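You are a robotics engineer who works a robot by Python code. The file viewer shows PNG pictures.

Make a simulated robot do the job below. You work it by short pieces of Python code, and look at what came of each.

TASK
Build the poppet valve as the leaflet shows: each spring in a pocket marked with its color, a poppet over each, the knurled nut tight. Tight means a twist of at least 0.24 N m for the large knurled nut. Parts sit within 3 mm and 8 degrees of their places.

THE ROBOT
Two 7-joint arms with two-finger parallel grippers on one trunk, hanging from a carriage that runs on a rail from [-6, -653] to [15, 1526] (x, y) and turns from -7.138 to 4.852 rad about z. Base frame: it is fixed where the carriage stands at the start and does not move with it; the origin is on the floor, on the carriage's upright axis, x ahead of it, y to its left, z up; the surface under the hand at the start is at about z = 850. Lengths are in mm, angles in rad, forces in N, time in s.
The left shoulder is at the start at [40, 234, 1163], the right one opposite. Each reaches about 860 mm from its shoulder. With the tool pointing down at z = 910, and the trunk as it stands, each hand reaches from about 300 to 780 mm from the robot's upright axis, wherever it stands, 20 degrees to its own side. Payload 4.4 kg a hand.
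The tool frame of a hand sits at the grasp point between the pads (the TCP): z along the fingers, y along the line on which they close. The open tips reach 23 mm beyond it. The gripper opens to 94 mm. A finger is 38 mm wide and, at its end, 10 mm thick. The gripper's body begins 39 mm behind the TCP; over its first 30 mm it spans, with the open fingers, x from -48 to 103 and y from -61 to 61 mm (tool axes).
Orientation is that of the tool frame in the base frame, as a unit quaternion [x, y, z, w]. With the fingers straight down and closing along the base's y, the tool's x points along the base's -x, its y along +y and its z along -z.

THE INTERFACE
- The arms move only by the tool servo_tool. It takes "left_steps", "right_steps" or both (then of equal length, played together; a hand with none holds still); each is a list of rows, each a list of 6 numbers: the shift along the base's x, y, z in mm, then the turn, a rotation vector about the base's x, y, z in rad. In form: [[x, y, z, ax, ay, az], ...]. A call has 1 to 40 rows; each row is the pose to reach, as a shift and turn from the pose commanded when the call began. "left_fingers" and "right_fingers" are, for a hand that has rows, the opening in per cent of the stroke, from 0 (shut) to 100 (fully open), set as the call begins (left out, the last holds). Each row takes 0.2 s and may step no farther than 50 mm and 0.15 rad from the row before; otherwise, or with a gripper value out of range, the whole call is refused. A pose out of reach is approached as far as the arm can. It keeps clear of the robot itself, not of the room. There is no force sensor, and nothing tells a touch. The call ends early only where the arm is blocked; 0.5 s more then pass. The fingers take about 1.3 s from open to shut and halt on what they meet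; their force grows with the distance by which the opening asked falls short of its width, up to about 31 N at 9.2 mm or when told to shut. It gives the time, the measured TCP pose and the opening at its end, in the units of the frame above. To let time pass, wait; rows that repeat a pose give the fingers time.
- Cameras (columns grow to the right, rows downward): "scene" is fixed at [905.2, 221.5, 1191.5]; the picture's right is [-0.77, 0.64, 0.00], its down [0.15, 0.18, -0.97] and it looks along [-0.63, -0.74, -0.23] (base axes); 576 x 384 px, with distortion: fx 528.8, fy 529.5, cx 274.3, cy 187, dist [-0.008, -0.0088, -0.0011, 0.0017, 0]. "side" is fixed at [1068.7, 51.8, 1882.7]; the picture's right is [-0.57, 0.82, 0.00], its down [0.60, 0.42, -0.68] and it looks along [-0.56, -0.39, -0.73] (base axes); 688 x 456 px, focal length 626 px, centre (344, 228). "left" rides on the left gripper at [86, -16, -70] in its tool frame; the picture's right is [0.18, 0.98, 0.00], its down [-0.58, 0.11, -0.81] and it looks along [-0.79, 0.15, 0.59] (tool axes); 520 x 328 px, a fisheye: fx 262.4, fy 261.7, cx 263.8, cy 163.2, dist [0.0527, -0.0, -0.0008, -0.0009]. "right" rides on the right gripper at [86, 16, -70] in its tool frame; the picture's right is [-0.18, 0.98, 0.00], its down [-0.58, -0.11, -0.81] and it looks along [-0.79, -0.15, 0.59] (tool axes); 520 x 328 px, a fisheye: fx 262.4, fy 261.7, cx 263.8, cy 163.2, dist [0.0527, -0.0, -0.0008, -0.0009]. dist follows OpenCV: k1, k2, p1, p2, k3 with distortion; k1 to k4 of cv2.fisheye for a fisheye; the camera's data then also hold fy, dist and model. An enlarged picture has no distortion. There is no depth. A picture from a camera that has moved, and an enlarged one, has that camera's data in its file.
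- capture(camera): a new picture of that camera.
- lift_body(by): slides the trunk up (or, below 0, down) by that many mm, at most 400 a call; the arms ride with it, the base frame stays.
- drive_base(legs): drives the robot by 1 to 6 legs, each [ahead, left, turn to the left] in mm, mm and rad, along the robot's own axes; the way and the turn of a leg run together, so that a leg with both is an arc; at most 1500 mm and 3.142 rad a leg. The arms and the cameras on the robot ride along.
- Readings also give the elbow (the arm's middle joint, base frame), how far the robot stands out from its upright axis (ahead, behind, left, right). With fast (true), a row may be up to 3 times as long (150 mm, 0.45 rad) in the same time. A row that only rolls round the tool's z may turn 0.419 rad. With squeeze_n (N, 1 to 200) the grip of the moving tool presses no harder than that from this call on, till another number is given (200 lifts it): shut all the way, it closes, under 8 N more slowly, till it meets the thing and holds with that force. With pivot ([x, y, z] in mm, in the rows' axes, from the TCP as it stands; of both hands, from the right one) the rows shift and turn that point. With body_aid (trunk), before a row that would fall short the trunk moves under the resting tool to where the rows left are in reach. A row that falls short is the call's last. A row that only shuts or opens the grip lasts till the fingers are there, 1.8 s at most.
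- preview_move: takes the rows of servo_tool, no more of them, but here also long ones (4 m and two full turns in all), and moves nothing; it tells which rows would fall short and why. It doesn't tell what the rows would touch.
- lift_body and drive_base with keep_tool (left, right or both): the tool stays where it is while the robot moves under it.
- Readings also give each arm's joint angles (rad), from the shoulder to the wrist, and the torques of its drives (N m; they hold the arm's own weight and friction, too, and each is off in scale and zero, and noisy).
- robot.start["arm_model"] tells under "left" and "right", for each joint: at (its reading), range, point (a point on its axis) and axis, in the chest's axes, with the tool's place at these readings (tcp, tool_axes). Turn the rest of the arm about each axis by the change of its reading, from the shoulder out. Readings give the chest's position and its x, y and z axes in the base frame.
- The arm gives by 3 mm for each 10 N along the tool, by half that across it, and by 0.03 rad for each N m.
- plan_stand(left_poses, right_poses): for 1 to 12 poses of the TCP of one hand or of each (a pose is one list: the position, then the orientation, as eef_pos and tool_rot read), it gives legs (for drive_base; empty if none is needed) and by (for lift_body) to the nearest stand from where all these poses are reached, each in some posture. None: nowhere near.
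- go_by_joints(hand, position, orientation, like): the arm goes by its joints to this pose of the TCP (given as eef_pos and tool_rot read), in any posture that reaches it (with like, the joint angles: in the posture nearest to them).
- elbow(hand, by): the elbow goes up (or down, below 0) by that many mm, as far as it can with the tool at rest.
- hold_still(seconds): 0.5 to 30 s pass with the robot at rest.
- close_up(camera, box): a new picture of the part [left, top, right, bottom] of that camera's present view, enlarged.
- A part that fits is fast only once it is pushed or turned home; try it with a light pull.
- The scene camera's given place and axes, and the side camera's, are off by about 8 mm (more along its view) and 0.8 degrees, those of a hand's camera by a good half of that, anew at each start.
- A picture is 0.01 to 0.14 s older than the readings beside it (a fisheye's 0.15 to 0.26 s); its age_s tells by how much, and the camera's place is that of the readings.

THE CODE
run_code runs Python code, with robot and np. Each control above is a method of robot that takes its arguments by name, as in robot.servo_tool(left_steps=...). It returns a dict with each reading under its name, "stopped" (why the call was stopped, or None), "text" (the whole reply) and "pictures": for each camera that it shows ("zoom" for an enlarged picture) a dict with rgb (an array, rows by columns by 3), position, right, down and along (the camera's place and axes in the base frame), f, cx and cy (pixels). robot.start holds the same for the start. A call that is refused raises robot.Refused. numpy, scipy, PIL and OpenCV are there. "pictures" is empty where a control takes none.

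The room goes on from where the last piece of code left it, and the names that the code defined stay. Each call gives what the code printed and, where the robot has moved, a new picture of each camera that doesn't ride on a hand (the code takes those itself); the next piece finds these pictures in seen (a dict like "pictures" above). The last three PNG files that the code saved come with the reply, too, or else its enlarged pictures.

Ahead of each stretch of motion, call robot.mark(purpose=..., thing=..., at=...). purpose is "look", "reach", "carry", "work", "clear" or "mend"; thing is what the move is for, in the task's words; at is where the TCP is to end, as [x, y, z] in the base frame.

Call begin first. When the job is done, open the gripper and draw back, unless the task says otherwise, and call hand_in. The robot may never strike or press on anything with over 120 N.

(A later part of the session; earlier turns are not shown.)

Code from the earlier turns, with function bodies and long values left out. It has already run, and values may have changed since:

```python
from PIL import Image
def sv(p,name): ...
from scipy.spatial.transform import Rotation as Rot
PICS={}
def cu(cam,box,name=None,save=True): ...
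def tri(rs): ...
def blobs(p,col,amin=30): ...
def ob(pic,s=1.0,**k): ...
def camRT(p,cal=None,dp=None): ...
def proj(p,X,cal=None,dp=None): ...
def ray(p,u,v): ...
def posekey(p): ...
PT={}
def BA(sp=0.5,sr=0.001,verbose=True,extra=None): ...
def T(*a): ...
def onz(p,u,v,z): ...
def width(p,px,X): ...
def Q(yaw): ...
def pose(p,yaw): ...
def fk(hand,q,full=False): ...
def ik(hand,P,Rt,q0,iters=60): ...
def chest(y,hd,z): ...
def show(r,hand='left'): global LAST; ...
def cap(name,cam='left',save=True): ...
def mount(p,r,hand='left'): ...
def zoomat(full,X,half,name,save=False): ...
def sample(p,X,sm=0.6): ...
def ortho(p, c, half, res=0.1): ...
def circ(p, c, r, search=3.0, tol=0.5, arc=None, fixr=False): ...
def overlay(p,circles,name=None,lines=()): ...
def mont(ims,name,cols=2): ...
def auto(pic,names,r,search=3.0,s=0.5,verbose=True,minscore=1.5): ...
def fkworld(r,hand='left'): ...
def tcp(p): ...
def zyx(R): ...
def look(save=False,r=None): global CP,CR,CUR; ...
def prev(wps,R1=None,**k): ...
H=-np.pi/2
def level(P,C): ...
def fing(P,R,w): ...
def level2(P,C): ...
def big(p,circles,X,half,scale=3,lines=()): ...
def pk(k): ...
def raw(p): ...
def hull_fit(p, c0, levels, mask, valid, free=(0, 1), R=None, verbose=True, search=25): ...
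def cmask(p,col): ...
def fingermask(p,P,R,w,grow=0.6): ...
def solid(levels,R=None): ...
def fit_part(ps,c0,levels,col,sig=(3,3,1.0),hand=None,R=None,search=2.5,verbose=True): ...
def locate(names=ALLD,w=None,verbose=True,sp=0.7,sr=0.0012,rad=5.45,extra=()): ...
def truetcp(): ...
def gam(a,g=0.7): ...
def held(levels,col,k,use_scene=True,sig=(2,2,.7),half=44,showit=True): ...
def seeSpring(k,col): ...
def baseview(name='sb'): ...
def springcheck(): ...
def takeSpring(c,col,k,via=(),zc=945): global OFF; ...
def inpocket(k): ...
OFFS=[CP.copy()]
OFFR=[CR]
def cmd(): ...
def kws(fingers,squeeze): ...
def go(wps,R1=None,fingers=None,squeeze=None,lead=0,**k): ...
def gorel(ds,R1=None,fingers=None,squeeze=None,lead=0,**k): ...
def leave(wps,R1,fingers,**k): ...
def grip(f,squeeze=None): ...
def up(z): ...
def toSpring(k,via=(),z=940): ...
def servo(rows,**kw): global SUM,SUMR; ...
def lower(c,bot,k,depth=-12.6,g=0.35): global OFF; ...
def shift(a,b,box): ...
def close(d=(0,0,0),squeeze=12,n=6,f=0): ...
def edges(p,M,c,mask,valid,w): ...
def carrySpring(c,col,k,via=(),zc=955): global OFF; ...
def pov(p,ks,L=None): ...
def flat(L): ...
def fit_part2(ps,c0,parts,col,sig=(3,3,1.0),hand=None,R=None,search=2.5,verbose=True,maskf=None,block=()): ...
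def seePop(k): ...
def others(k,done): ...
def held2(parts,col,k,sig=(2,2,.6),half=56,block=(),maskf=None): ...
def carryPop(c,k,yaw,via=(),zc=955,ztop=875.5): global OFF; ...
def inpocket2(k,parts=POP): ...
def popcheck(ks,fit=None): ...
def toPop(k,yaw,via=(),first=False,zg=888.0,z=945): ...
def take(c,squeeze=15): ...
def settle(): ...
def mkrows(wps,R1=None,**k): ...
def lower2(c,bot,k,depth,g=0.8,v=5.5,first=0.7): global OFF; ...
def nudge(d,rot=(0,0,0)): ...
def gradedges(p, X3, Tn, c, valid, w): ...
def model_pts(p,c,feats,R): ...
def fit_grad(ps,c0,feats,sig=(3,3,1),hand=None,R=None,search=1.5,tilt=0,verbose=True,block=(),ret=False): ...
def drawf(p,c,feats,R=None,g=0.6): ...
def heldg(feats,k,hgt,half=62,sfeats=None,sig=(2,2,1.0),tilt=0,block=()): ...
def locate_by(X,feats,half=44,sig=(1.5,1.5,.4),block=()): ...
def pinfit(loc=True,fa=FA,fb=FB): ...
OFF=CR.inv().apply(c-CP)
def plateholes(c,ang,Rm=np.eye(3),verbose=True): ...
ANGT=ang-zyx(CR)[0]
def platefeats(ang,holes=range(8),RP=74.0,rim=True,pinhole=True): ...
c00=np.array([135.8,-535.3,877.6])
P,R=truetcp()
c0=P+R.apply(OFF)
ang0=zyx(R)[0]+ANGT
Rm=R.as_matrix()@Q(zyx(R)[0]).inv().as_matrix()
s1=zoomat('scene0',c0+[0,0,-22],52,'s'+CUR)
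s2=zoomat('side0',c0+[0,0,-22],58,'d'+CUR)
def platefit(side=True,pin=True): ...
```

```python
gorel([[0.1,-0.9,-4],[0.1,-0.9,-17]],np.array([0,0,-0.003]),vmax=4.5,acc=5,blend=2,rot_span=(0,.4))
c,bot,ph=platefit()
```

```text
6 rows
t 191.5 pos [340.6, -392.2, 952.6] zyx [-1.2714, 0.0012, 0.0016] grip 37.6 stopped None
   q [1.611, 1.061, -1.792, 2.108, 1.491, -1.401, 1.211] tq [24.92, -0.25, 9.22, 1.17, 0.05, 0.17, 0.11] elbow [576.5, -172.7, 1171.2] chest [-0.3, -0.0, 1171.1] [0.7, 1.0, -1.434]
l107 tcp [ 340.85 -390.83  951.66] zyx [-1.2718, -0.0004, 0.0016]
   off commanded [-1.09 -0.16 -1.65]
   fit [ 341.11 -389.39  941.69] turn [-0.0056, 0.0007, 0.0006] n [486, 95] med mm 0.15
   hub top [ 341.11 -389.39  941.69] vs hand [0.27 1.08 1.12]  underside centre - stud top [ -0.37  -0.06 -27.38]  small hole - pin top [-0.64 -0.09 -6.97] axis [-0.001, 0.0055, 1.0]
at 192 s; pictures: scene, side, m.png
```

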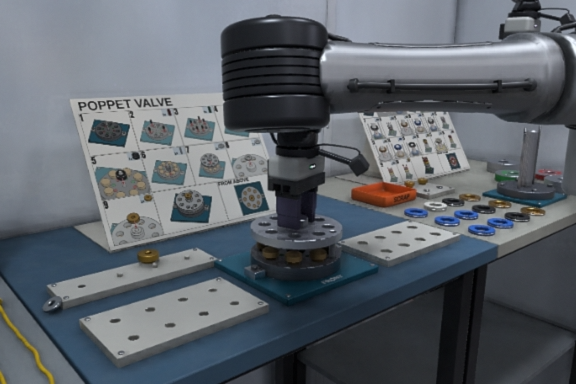

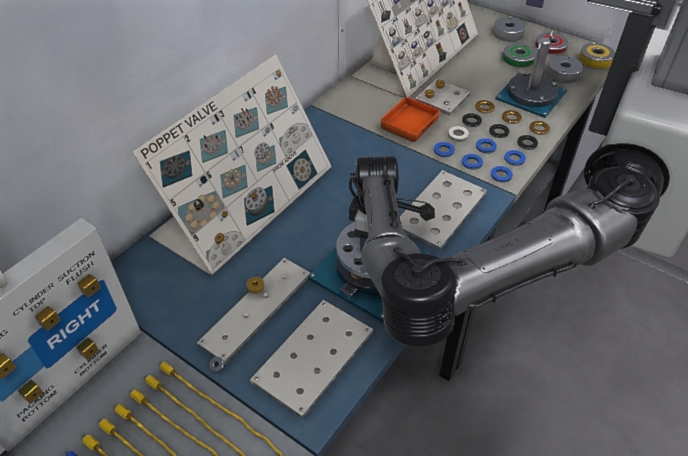

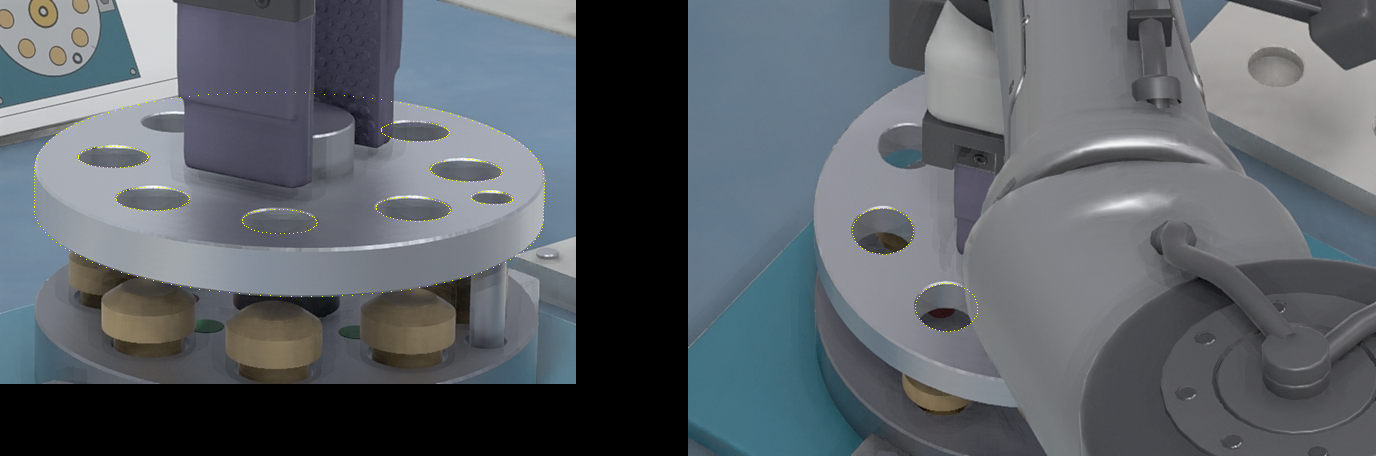

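```python
gorel([[0.3,0.2,-3],[0.3,0.2,-15]],np.array([0,0,-0.002]),vmax=4.5,acc=5,blend=2,rot_span=(0,.4))
OFFS.pop();OFFR.pop()
c,bot,ph=platefit(pin=False);print('underside over base',bot[2]-PT['C'][2])
```

```text
6 rows
t 192.9 pos [341.5, -391.8, 939.1] zyx [-1.2814, 0.0024, 0.0032] grip 37.6 stopped None
   q [1.585, 1.056, -1.801, 2.1, 1.464, -1.382, 1.204] tq [24.7, 0.32, 9.19, 1.6, 0.14, -0.02, 0.08] elbow [573.4, -174.1, 1168.8] chest [-0.3, -0.3, 1171.2] [0.7, 1.0, -1.434]
l108 tcp [ 341.17 -390.62  939.9 ] zyx [-1.2812, 0.0005, 0.0026]
   off commanded [-0.5   0.    0.77]
   fit [ 341.18 -389.51  928.03] turn [-0.0038, -0.0015, 0.0032] n [450, 95] med mm 0.16
   hub top [ 341.18 -389.51  928.03] vs hand [-0.    0.73 -0.78]  underside centre - stud top [ -0.23  -0.1  -41.04]  small hole - pin top [ -0.1    0.03 -20.53] axis [-0.0039, 0.0026, 1.0]
underside over base 15.718212190981262
at 193 s; pictures: scene, side, m.png
```

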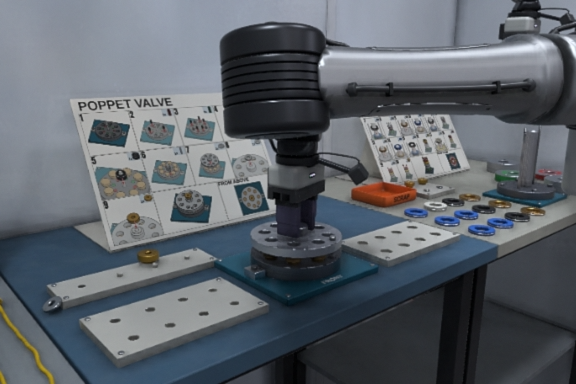

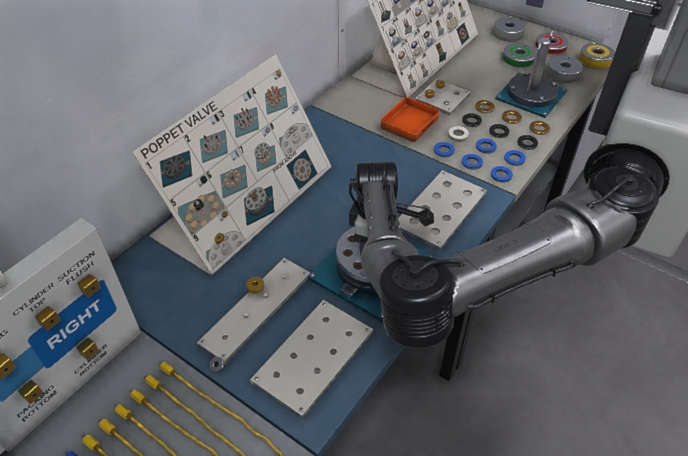

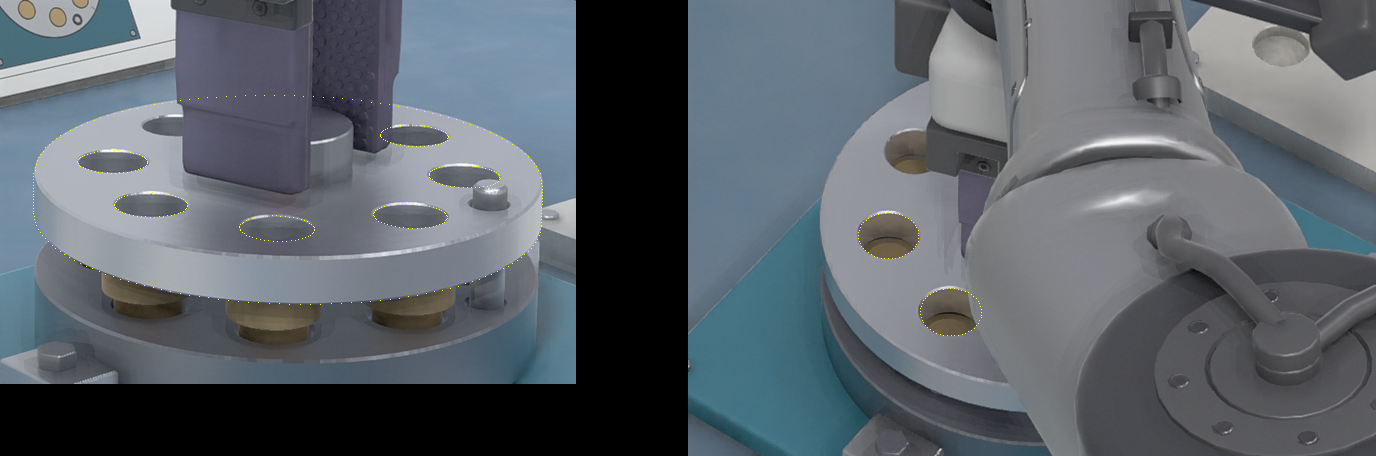

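```python
PICS['w3']['dp']=np.array([0.1,-1.2,0.2,0,0,0])
cw,_=T(('sd_rackA',187,384),('sc_rackA',100,306),('w3',258,283));print(cw,_)
WF=[('top',0,13.4),('top',0,6.0),('near',-3.6,14)]
best=None
for t in (25,32,40):
    Rw=Rot.from_rotvec([0,np.radians(t),0]).as_matrix()
    c_,R_=fit_grad(['w3','sc_rackA','sd_rackA'],cw,WF,(2,2,2),None,Rw,search=2.0,tilt=(.5,.5,0),ret=True);print(R_[:,2],np.degrees(np.arccos(R_[2,2])))
cw,Rw=c_,R_
ims=[]
for n,hf in [('w3',170),('sc_rackA',85),('sd_rackA',70)]:
    im=drawf(n,cw,WF,Rw);u,v=proj(PICS[n],cw);ims.append(np.array(Image.fromarray(im).crop((int(u-hf),int(v-hf),int(u+hf),int(v+hf))).resize((510,510),Image.BICUBIC)))
mont(ims,'m.png',3)
print('rack corner',onz('w3',196,196,861.8),onz('w3',128,345,861.8),onz('w3',60,478,861.8),'screw',PT['A4'],'bench edge',onz('w3',520,110,849.7),onz('w3',245,515,849.7))
```

```text
[ 702.43 -496.18  860.55] [0.17, 0.17, 0.13]
   fit [ 702.57 -496.63  860.31] turn [0.0016, 0.0472, -0.0] n [132, 126, 120] med mm 0.08
[ 0.46 -0.    0.89] 27.706243636712806
   fit [ 702.57 -496.63  860.31] turn [0.0013, -0.0749, 0.0] n [132, 126, 120] med mm 0.08
[ 0.46 -0.    0.89] 27.7095231774639
   fit [ 702.57 -496.63  860.3 ] turn [0.0011, -0.2145, -0.0] n [132, 127, 120] med mm 0.08
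[ 0.47 -0.    0.89] 27.71081980408623
rack corner [ 690.49 -488.17  861.8 ] [ 691.08 -505.18  861.8 ] [ 690.83 -524.26  861.8 ] screw [ 681.9  -495.69  863.88] bench edge [ 725.89 -478.82  849.7 ] [ 725.84 -534.67  849.7 ]
at 193 s; pictures: m.png
```

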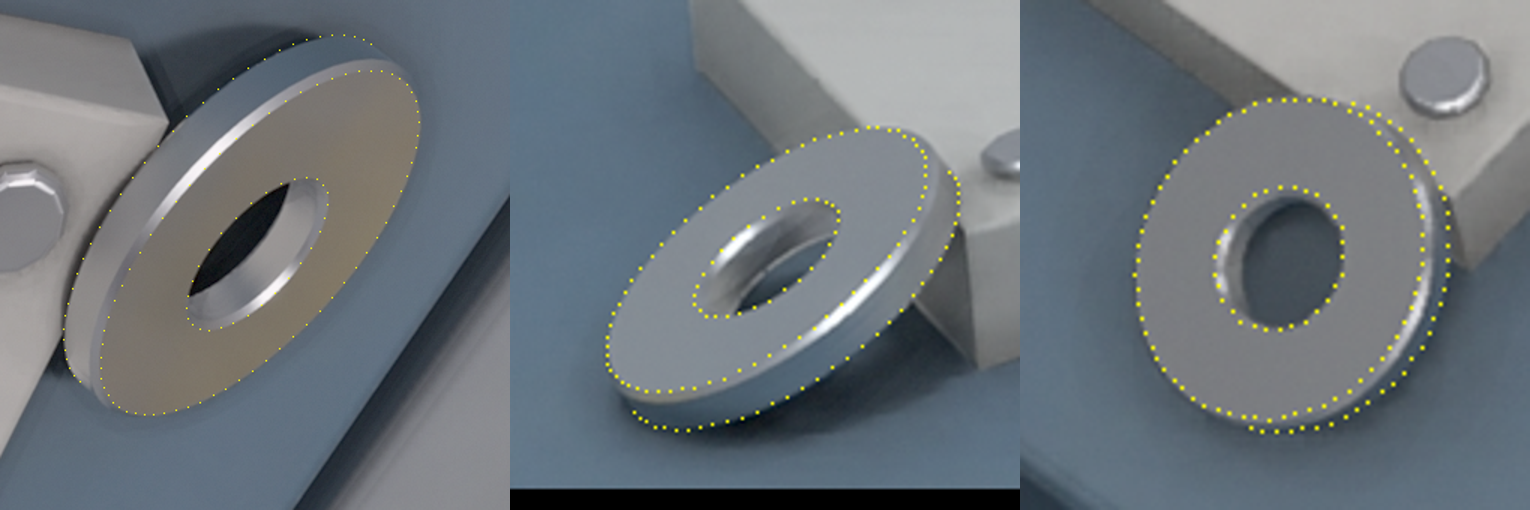

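```python
wc=cw-Rw[:,2]*1.9;print(wc)
TW=np.array([712.0,wc[1],854.5+23])
P0,R0=cmd()
rows=mkrows([up(985),[TW[0],TW[1],960],TW],Q(-np.pi),start=P0,R0=R0,blend=[20,35],rot_span=(.15,.85))
print(len(rows),robot.preview_move(left_steps=rows)['text'])
print(onz('side0',140,333,850),onz('side0',2,455,850),onz('side0',163,366,855))
print(robot.plan_stand(left_poses=[pose(TW,-np.pi),pose([342,-390,990],H)])['text'])
```

```text
[ 701.69 -496.63  858.62]
25 every row is in reach
[ 733.75 -670.58  850.  ] [1034.71 -676.04  850.  ] [ 760.66 -577.1   855.  ]
legs: [[121.2, -18.3, 0.0]]
by: -100.0
at 193 s; pictures: scene, side
```

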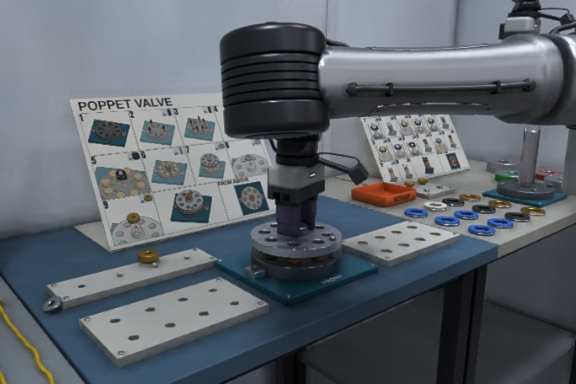

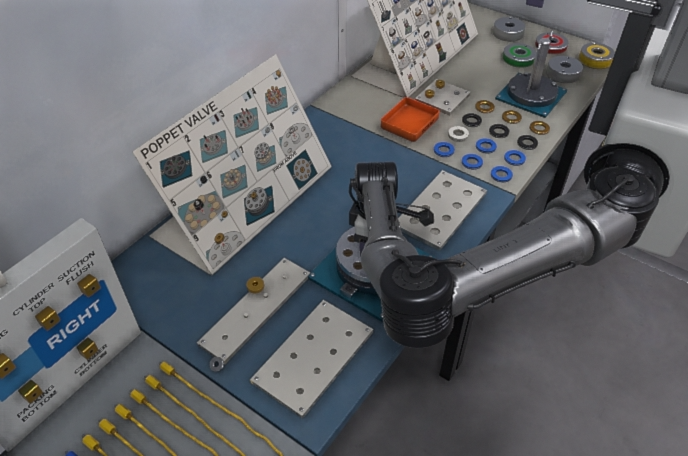

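```python
robot.mark(purpose='reach',thing='washer',at=list(TW))
go([up(985),[TW[0],TW[1],950],[TW[0],TW[1],900]],Q(-np.pi),fingers=50,lead=1,blend=[18,30],rot_span=(.12,.95),wmax=0.14)
a=zoomat(CUR,cw,56,CUR+'a');sv(PICS[CUR],'full.png')
c,Rw2=fit_grad([raw(a)],cw,WF,(3,3,1),(CP,CR,47),Rw,search=2.5,tilt=(.05,.05,0),ret=True);print(c-cw,Rw2[:,2],'in tool',CR.inv().apply(c-Rw2[:,2]*1.9-CP))
b=zoomat('scene0',cw+[0,0,10],48,'s'+CUR)
mont([drawf(raw(a),c,WF,Rw2),gam(overlay(b,[],lines=fing(CP,CR,48.6)))],'m.png')
```

```text
22 rows
t 198.0 pos [713.8, -498.9, 899.6] zyx [-3.1356, -0.004, 0.002] grip 46.5 stopped None
   q [1.408, 0.864, -1.682, 0.525, 1.726, -1.36, -2.056] tq [29.9, 4.99, 3.98, -2.0, -0.35, 0.1, 0.17] elbow [535.1, -232.8, 1121.7] chest [-0.4, -0.3, 1170.6] [0.7, 1.0, -1.434]
l109 tcp [ 713.06 -496.46  898.77] zyx [-3.1386, -0.0026, 0.0029]
   off commanded [ 2.18 -0.67 -0.74]
   fit [ 704.06 -497.3   860.19] turn [-0.0295, 0.0216, 0.0] n [121] med mm 0.06
[ 1.48 -0.67 -0.11] [0.48 0.03 0.87] in tool [-9.82  0.75 40.27]
at 198 s; pictures: scene, side, full.png, m.png
```

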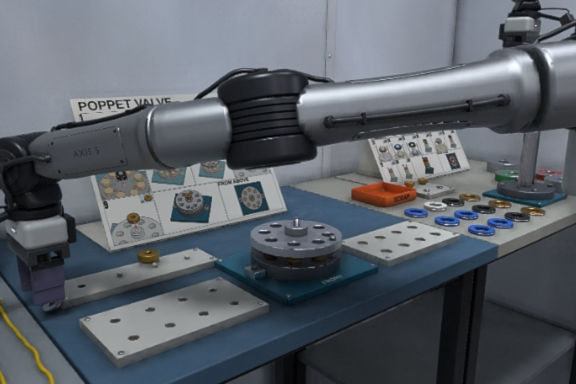

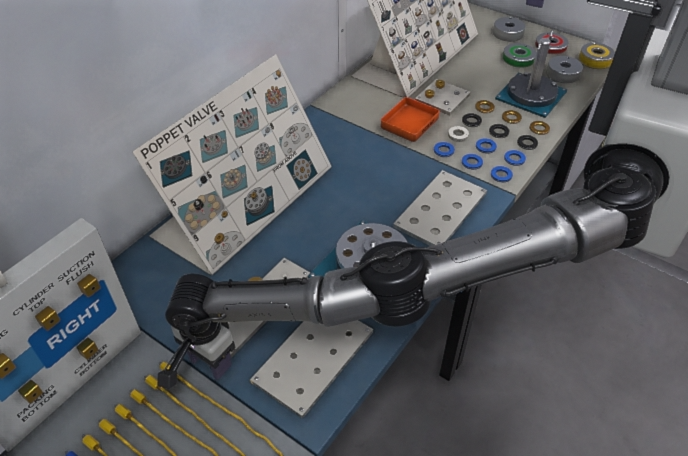

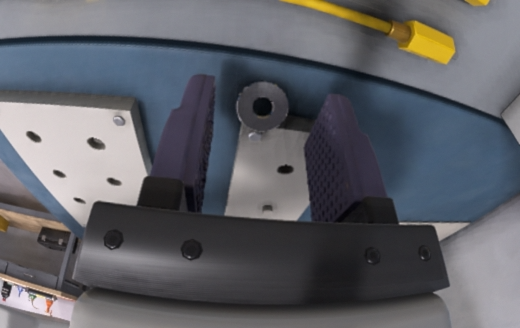

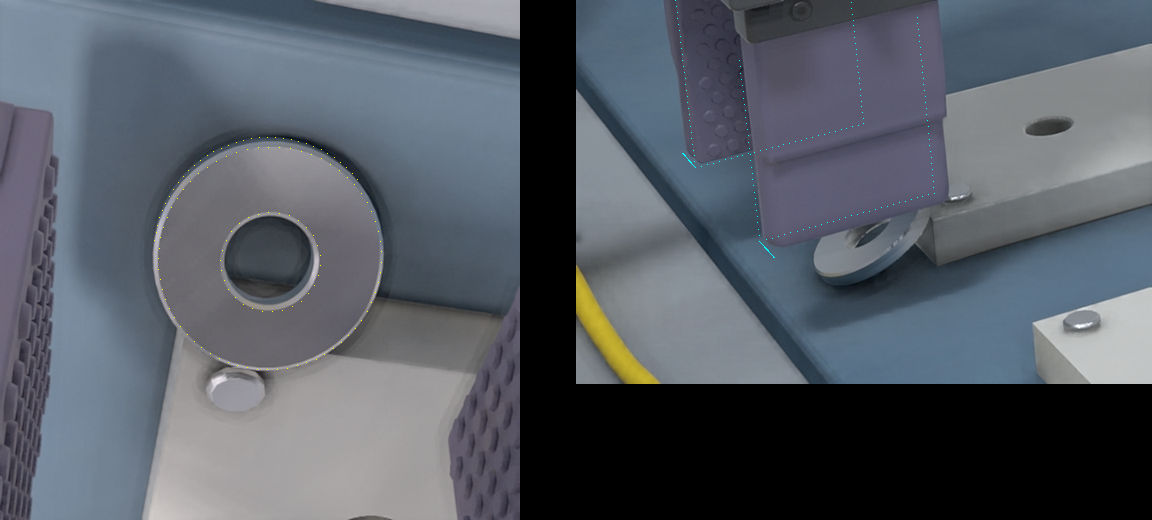

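```python
gorel([[0.9,-0.7,-5],[0.9,-0.7,-21.3]],None,fingers=40,vmax=7,acc=7,blend=3)
a=zoomat(CUR,cw,60,CUR+'a')
c,Rw2=fit_grad([raw(a)],cw+[1.4,-.6,0],WF,(3,3,1),(CP,CR,38),Rw,search=2.5,tilt=(.05,.05,0),ret=True);print(c-cw,Rw2[:,2],'in tool',CR.inv().apply(c-Rw2[:,2]*1.9-CP))
b=zoomat('scene0',cw+[0,0,10],48,'s'+CUR)
mont([drawf(raw(a),c,WF,Rw2),gam(overlay(b,[],lines=fing(CP-(c-cw),CR,39.2)))],'m.png')
```

```text
6 rows
t 199.4 pos [713.0, -498.8, 879.2] zyx [-3.1356, -0.004, 0.002] grip 37.3 stopped None
   q [1.363, 0.834, -1.663, 0.464, 1.733, -1.333, -2.087] tq [28.74, 6.45, 3.47, -1.9, -0.1, 0.19, 0.03] elbow [529.7, -235.2, 1111.8] chest [-0.3, -0.2, 1170.6] [0.7, 1.1, -1.434]
l110 tcp [ 713.78 -497.02  877.99] zyx [-3.1362, -0.0015, 0.0036]
   off commanded [ 1.24 -0.2  -0.03]
   fit [ 705.59 -497.34  860.01] turn [-0.0186, -0.0009, 0.0] n [128] med mm 0.05
[ 3.02 -0.71 -0.29] [0.46 0.02 0.89] in tool [-9.04  0.23 19.67]
at 199 s; pictures: scene, side, m.png
```

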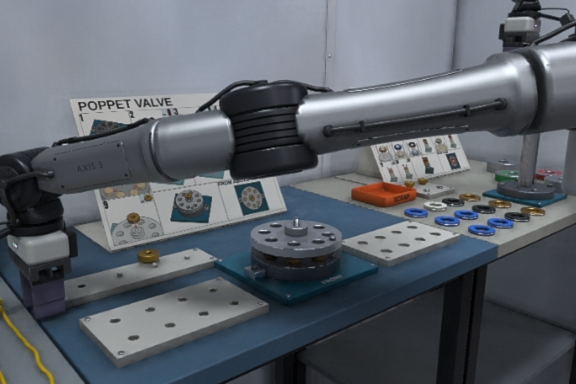

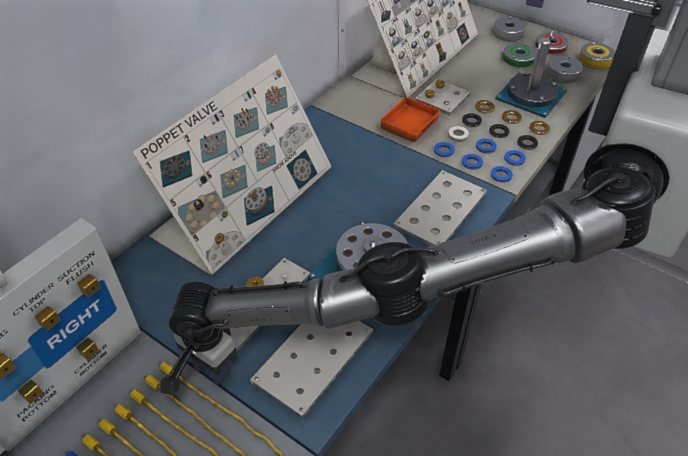

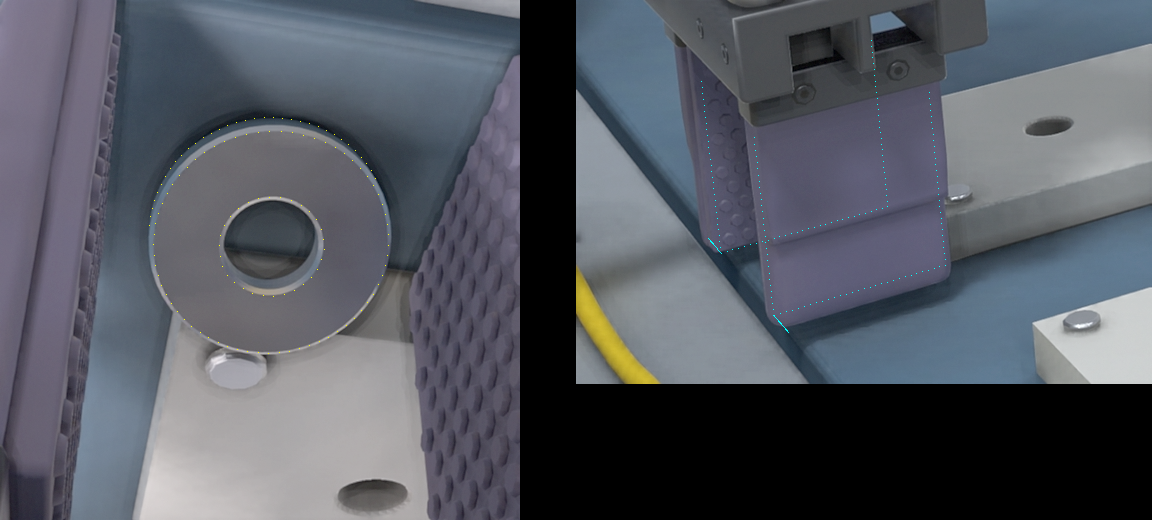

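```python
close((0.6,-0.2,-0.9),18,n=6);w=LAST['left_grip_width']
a=zoomat(CUR,cw+[3,0,0],60,CUR+'a')
c,Rw2=fit_grad([raw(a)],c,WF,(3,3,1),(CP,CR,w),Rw,search=2.5,tilt=(.08,.08,0),ret=True);print(Rw2[:,2],'in tool',CR.inv().apply(c-Rw2[:,2]*1.9-CP))
mont([drawf(raw(a),c,WF,Rw2)],'m.png',1)
```

```text
6 rows
t 200.7 pos [714.0, -498.5, 878.7] zyx [-3.1416, 0.0, 0.004] grip 27.1 stopped None
   q [1.361, 0.826, -1.662, 0.445, 1.735, -1.337, -2.103] tq [29.48, 4.79, 3.34, -1.99, -0.16, -0.07, 0.08] elbow [528.4, -239.7, 1109.0] chest [-0.3, -0.2, 1170.6] [0.7, 1.0, -1.434]
l111 tcp [ 714.03 -496.45  878.17] zyx [-3.1412, -0.0025, 0.0031]
   off commanded [1.26 0.5  0.71]
   fit [ 703.98 -496.48  860.23] turn [0.0082, 0.0214, -0.0] n [97] med mm 0.03
[ 0.48 -0.01  0.88] in tool [-10.92  -0.04  19.63]
at 201 s; pictures: scene, side, m.png
```

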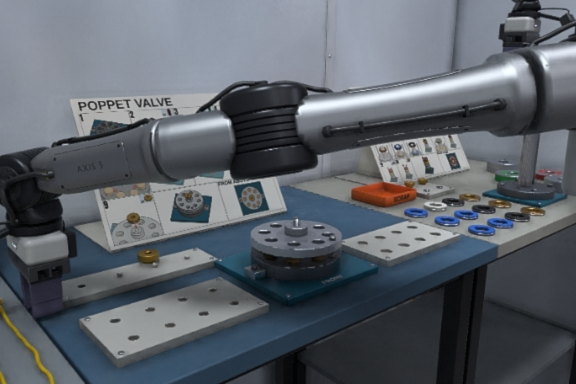

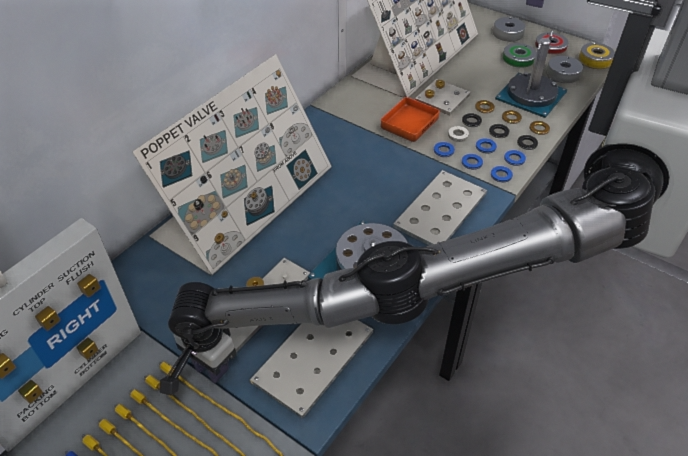

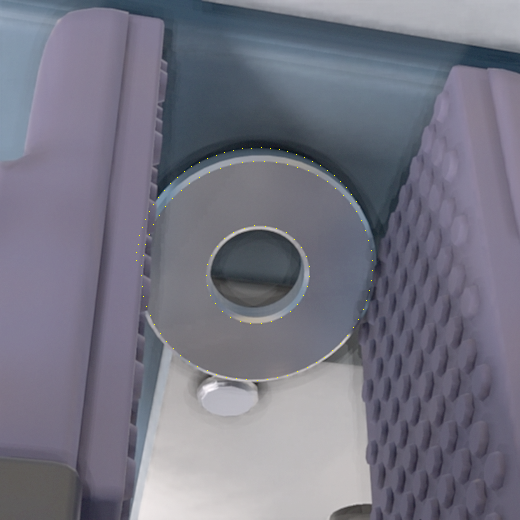

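```python
OFF=CR.inv().apply(c-CP);nt=CR.inv().apply(Rw2[:,2]);th=np.arctan2(nt[0],-nt[2]);th=(th+np.radians(27.7))/2;print(nt,np.degrees(th))
R1=Q(np.radians(-135))*Rot.from_euler('y',th)
if R1.apply(nt)[2]<0.99: R1=Q(np.radians(-135))*Rot.from_euler('y',-th)
print(R1.apply(nt));RWT=CR.inv().as_matrix()@Rw2
tg=PT['STUD']+[0,0,3.8+6]-R1.apply(OFF);print(tg)
robot.mark(purpose='carry',thing='washer',at=[tg[0],tg[1],959])
P0,R0=cmd();wp=[[P0[0],P0[1],935],[520,-440,995],[tg[0],tg[1],tg[2]+20],tg];kw=dict(blend=[35,80,17],rot_span=(.1,.85),vmax=38,acc=12)
t=robot.preview_move(left_steps=mkrows(wp,R1,start=P0,R0=R0,**kw))['text'];print(t);assert 'every row' in t
go(wp,R1,**kw)
sv(PICS[CUR],'full.png')
P,R=truetcp();c0=P+R.apply(OFF);Rm=R.as_matrix()@RWT
a=zoomat(CUR,c0,56,CUR+'a');b=zoomat('scene0',c0+[0,0,-8],48,'s'+CUR)
mont([drawf(a,c0,WF,Rm),drawf(b,c0,WF,Rm)],'m.png')
```

```text
[ 0.48  0.01 -0.88] 28.246801399490113
[ 0.01 -0.    1.  ]
[ 341.75 -389.28  971.42]
every row is in reach
17 rows
t 204.4 pos [342.4, -391.8, 971.0] zyx [-2.351, 0.4956, 0.0033] grip 27.1 stopped None
   q [1.74, 0.826, -1.95, 1.958, 1.67, -1.782, 0.185] tq [25.4, -0.88, 7.04, -0.76, -0.11, -0.59, 0.11] elbow [529.5, -244.0, 1203.7] chest [-1.6, -0.6, 1167.1] [0.7, 1.0, -1.434]
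l112 tcp [ 342.02 -390.26  970.1 ] zyx [-2.3503, 0.4924, 0.0045]
   off commanded [ 0.63 -1.04 -0.45]
at 204 s; pictures: scene, side, full.png, m.png
```

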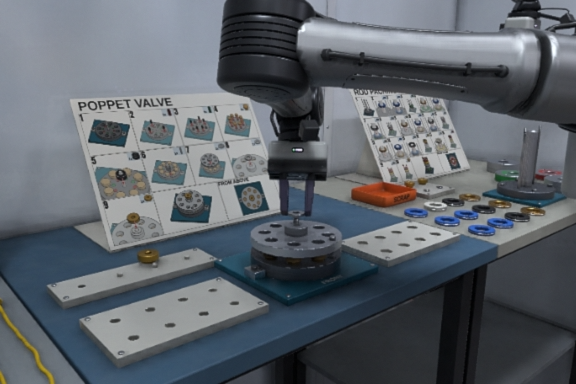

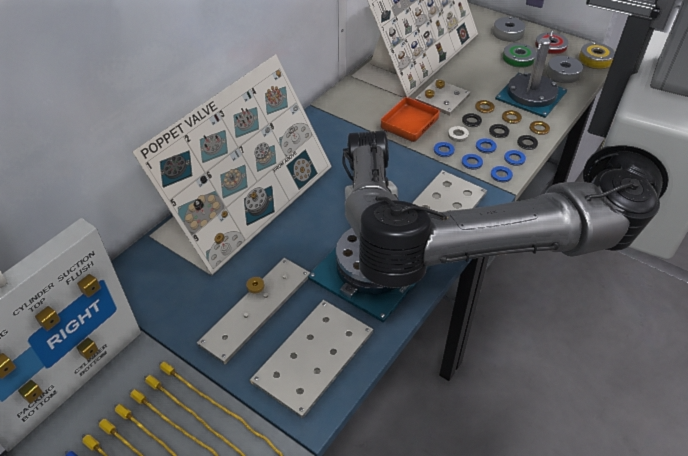

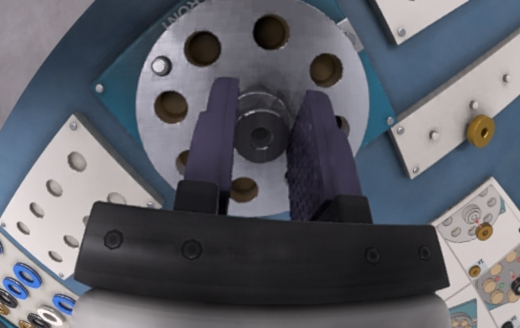

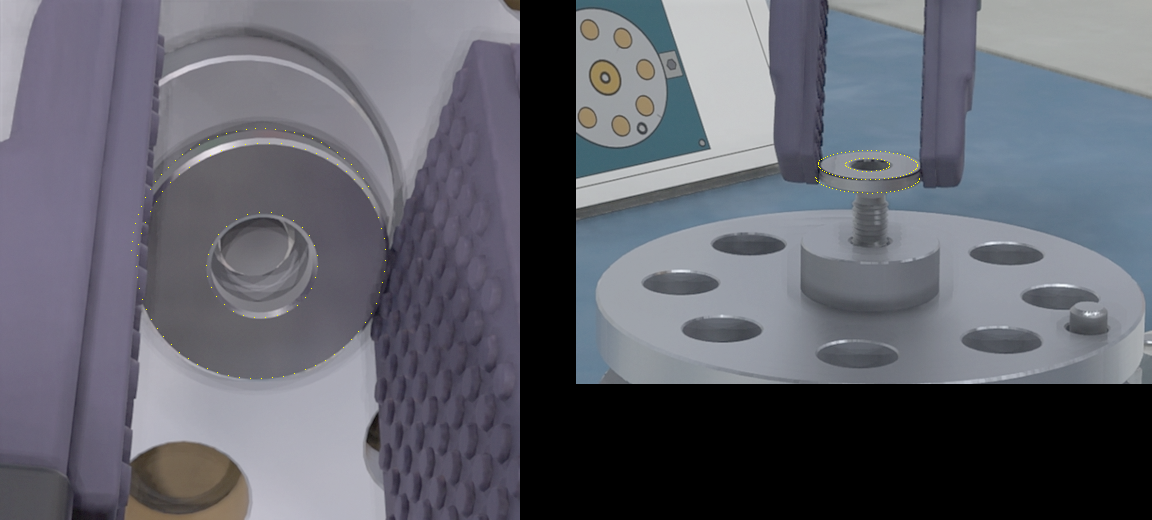

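```python
def washfit(rs=3.8):
    p=PICS[CUR];p.pop('dp',None);P,R=truetcp();c0=P+R.apply(OFF);Rm=R.as_matrix()@RWT
    a=zoomat(CUR,c0,44,CUR+'a')
    s=fit_grad([a],PT['STUD'],[('top',0,rs)],(2,2,.3),search=1.2);p['dp']=np.r_[PT['STUD']-s,0,0,0];a['dp']=p['dp'];print('dp',p['dp'][:3])
    P,R=truetcp();c0=P+R.apply(OFF);b=zoomat('scene0',c0+[0,0,-8],48,'s'+CUR)
    c,Rm=fit_grad([a,b],c0,WF,(1,1,1),(P,R,27.1),Rm,search=0.8,tilt=(.05,.05,0),ret=True)
    bot=c-Rm[:,2]*3.8;print('in tool',R.inv().apply(c-P),'under - stud top',bot-PT['STUD'],'axis',Rm[:,2])
    im=drawf(a,c,WF,Rm);im2=drawf(a,PT['STUD'],[('top',0,rs)]);mont([np.maximum(im,im2),drawf(b,c,WF,Rm)],'m.png');return c,bot
c,bot=washfit()
```

```text
fit [ 341.34 -391.08  941.08] turn [0.0, -0.0, 0.0] n [29] med mm 0.1
dp [ 0.18  1.59 -0.01]
   fit [ 341.97 -388.98  949.92] turn [0.0152, -0.0117, -0.0] n [96, 105] med mm 0.03
in tool [-9.87 -0.02 17.6 ] under - stud top [0.46 0.56 5.05] axis [ 0.   -0.01  1.  ]
at 204 s; pictures: m.png
```

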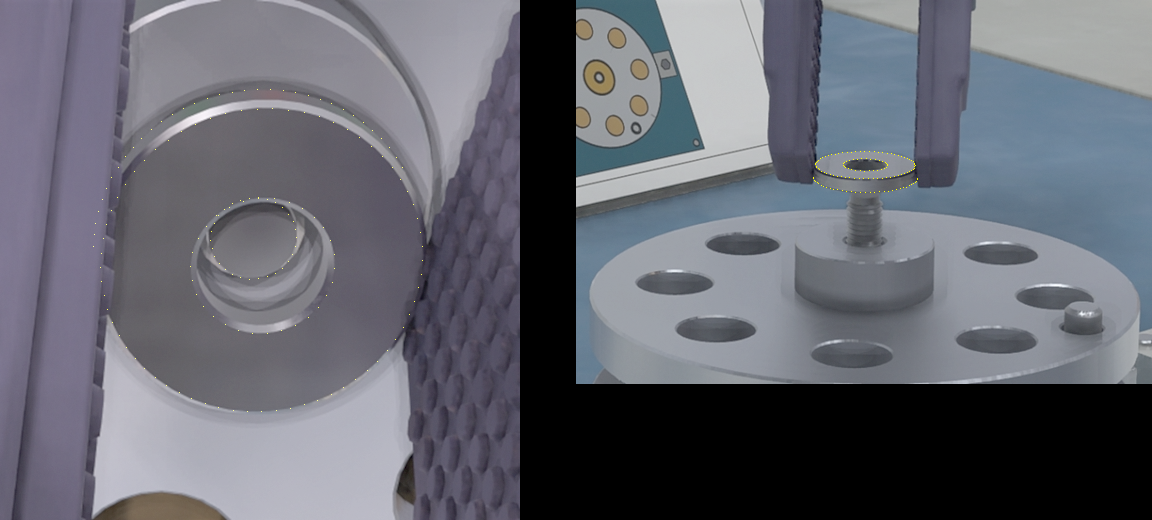

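```python
lower2(c,bot,'STUD',-6.5,g=0.6,v=3.5,first=1.5)
c,bot=washfit()
```

```text
seen [ -0.46  -0.56 -11.55] by command [ -0.01   0.1  -12.89]
6 rows
t 205.7 pos [343.6, -390.5, 959.5] zyx [-2.351, 0.4956, 0.0033] grip 27.1 stopped None
   q [1.719, 0.822, -1.957, 1.955, 1.651, -1.766, 0.188] tq [25.7, -0.26, 7.12, -0.4, 0.08, -0.48, 0.07] elbow [527.1, -244.9, 1194.1] chest [-1.6, -0.7, 1167.1] [0.7, 1.0, -1.434]
l113 tcp [ 340.7  -386.51  958.97] zyx [-2.351, 0.4953, 0.0042]
   off commanded [0.85 1.82 0.32]
   fit [ 341.09 -387.81  941.06] turn [-0.0, 0.0, -0.0] n [20] med mm 0.11
dp [ 0.42 -1.67  0.  ]
   fit [ 340.97 -388.57  938.57] turn [0.0131, -0.0013, -0.0] n [102, 106] med mm 0.05
in tool [-10.04   0.09  17.77] under - stud top [-0.58  0.97 -6.3 ] axis [ 0.01 -0.01  1.  ]
at 206 s; pictures: scene, side, m.png
```

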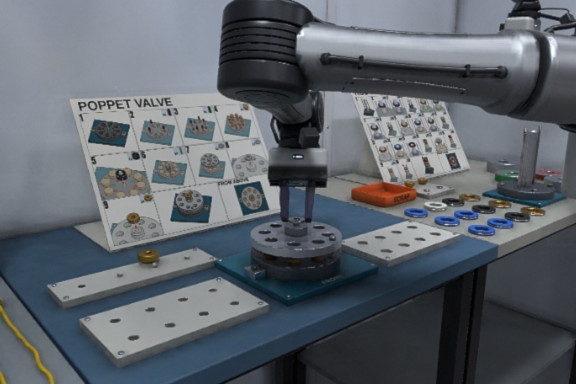

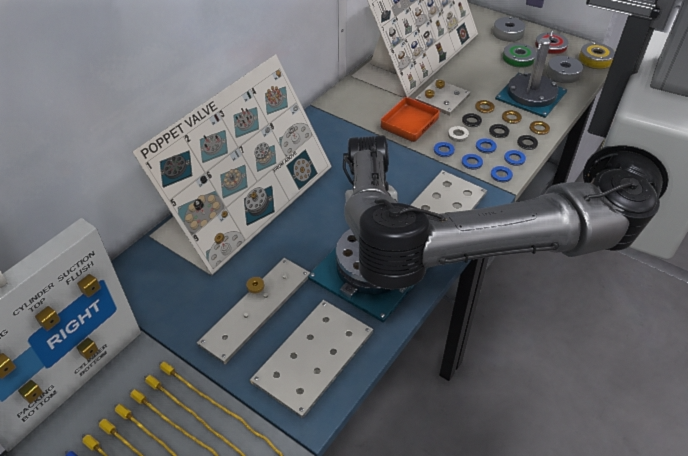

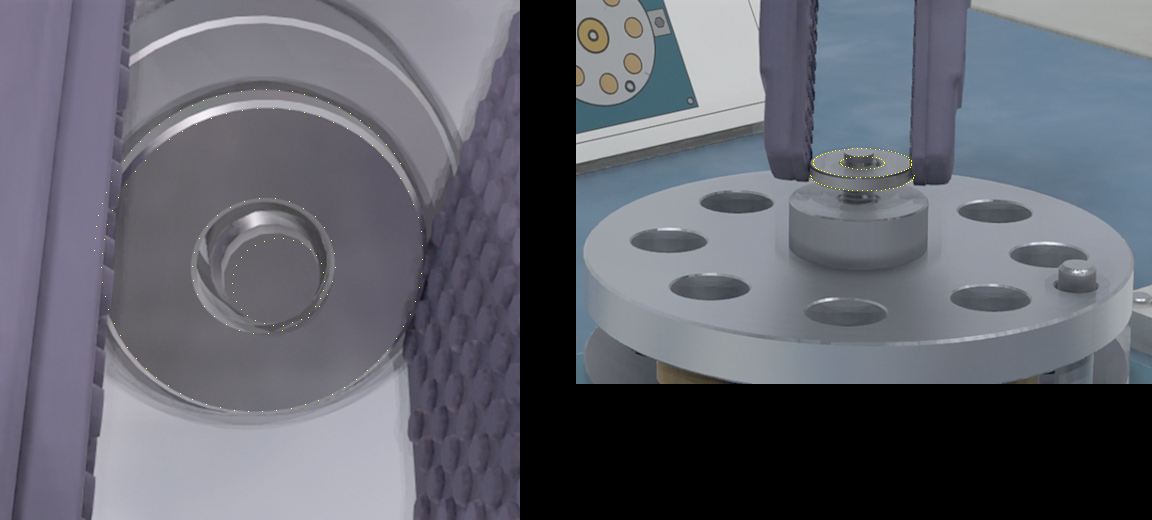

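```python
S=PT['NUT'];robot.mark(purpose='reach',thing='knurled nut',at=[S[0],S[1],889.5])
go([up(1000),[S[0],S[1],960],[S[0],S[1],889.5]],Q(H),fingers=54,lead=1,blend=[16,40],rot_span=(.12,.85))
a=zoomat(CUR,S+[0,0,-6],70,CUR+'a');b=zoomat('scene0',[341.5,-389.5,925],48,'s'+CUR)
NF=[('far',-0.4,17.6),('near',-0.8,18),('near',-9.5,18),('side',-1,-9,18),('top',0,5.4)]
c=fit_grad([raw(a)],S,NF,sig=(3,3,.7),hand=(CP,CR,50),search=2.5);print(CR.inv().apply(c-CP))
mont([drawf(raw(a),c,NF),drawf(b,[341.5,-389.5,932],WF),big('sc_rackB',[(S,17.4),(S-[0,0,9.5],18),(S-[0,0,15],13)],S-[0,0,6],85)],'m.png',3)
```

```text
15 rows
t 209.5 pos [529.2, -552.6, 889.8] zyx [-1.5708, 0.0, 0.0028] grip 50.9 stopped None
   q [1.48, 0.845, -1.796, 1.105, 1.648, -1.285, 0.115] tq [30.37, 3.48, 6.49, -0.99, -0.17, 0.06, 0.18] elbow [532.3, -239.5, 1143.2] chest [-0.7, -1.6, 1173.3] [0.7, 1.0, -1.434]
l114 tcp [ 526.83 -550.93  889.4 ] zyx [-1.5712, 0.0025, 0.0009]
   off commanded [ 1.54 -0.13  0.18]
   fit [ 525.27 -551.34  876.26] turn [0.0, 0.0, -0.0] n [178] med mm 0.09
[-0.44 -1.57 13.14]
at 210 s; pictures: scene, side, m.png
```

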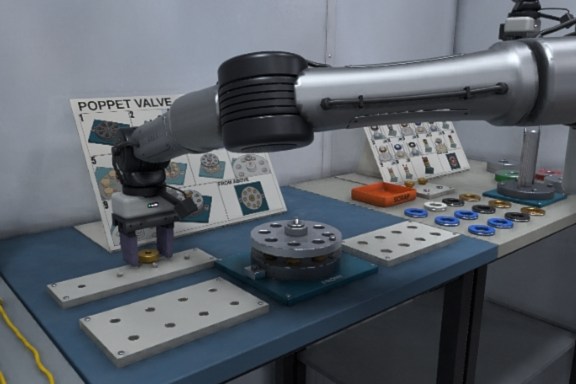

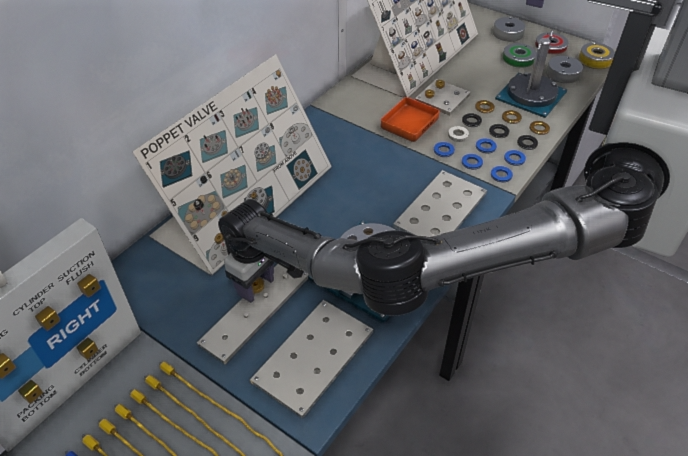

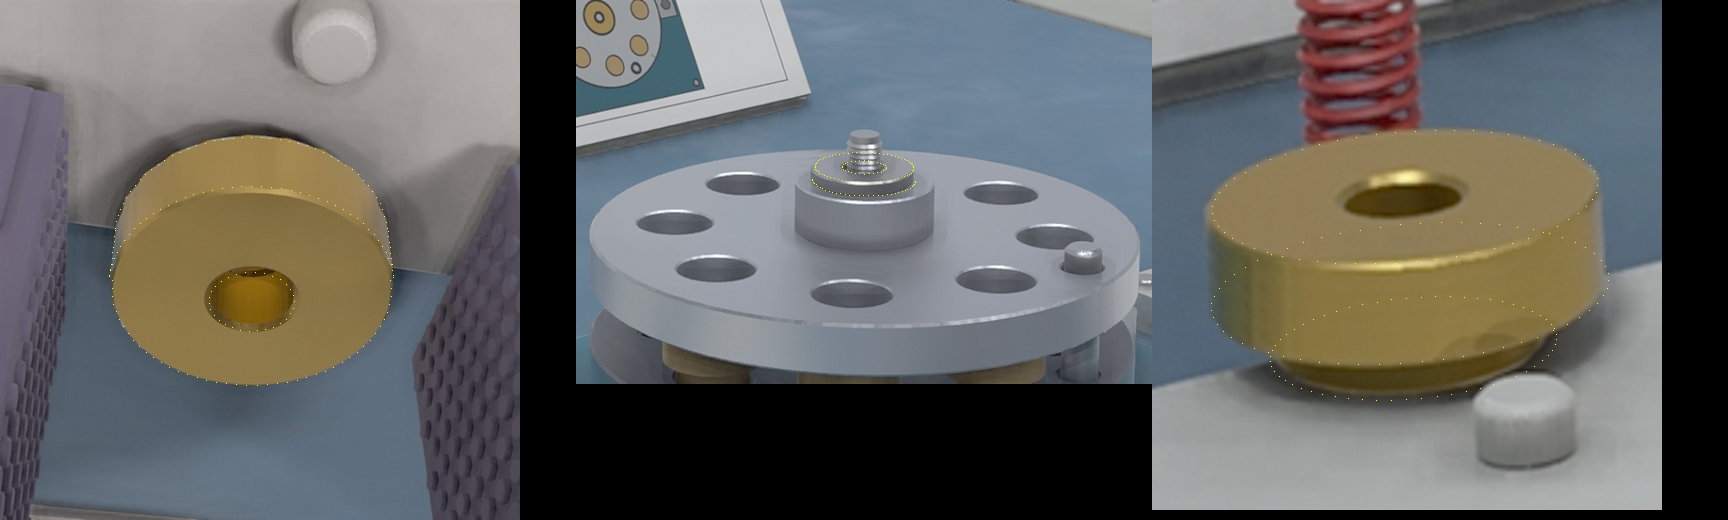

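```python
close(CR.apply([-0.3,-1.2,0.4]),20,n=6);w=LAST['left_grip_width']
NF=[('far',-0.4,17.6),('near',-1.0,18),('near',-9.5,18),('side',-1,-9,18),('far',0,5.9)]
a=zoomat(CUR,c+[0,0,-6],70,CUR+'a')
c=fit_grad([raw(a)],c,NF,sig=(3,3,.5),hand=(CP,CR,w));OFF=CR.inv().apply(c-CP);print('in tool',OFF)
assert 34<w<37 and abs(OFF[1])<1 and abs(OFF[0])<2.5
YAW0=np.radians(17);R1=Q(YAW0);tg=PT['STUD']+[0,0,15+5]-R1.apply(OFF)
robot.mark(purpose='carry',thing='knurled nut',at=[tg[0],tg[1],966])
P0,R0=cmd();wp=[[P0[0],P0[1],950],[450,-480,tg[2]+20],[tg[0],tg[1],tg[2]+18],tg];kw=dict(blend=[40,60,15],rot_span=(.1,.9),wmax=.145)
t=robot.preview_move(left_steps=mkrows(wp,R1,start=P0,R0=R0,**kw))['text'];print(t);assert 'every row' in t
go(wp,R1,**kw)
sv(PICS[CUR],'full.png')
P,R=truetcp();c0=P+R.apply(OFF)
a=zoomat(CUR,c0+[0,0,-12],70,CUR+'a');b=zoomat('scene0',c0+[0,0,-15],48,'s'+CUR)
mont([drawf(a,c0,NF),drawf(b,c0,NF+[('near',-14.7,12.2)])],'m.png')
```

```text
6 rows
t 210.9 pos [526.2, -552.9, 889.8] zyx [-1.5708, 0.0, 0.0028] grip 35.2 stopped None
   q [1.48, 0.843, -1.794, 1.103, 1.648, -1.285, 0.117] tq [30.88, 2.36, 6.79, -1.62, -0.09, -0.06, 0.09] elbow [532.2, -240.1, 1143.2] chest [-0.6, -1.6, 1173.3] [0.7, 1.0, -1.434]
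l115 tcp [ 526.11 -550.18  888.68] zyx [-1.5721, 0.0005, 0.0017]
   off commanded [0.77 0.4  0.22]
   fit [ 526.13 -550.4   876.85] turn [0.0, 0.0, 0.0] n [110] med mm 0.1
in tool [-0.22  0.   11.83]
every row is in reach
21 rows
t 215.2 pos [341.3, -390.8, 973.0] zyx [0.2971, 0.0014, 0.0043] grip 35.2 stopped None
   q [1.73, 1.059, -1.876, 2.117, 1.557, -1.388, 2.772] tq [22.2, -1.69, 7.55, -0.8, -0.12, 0.13, 0.11] elbow [575.4, -169.5, 1195.6] chest [-0.1, 0.3, 1170.9] [0.7, 1.0, -1.434]
l116 tcp [ 341.72 -389.71  973.7 ] zyx [0.2945, 0.0023, 0.0067]
   off commanded [-0.4  -1.28  0.53]
at 215 s; pictures: scene, side, full.png, m.png
```

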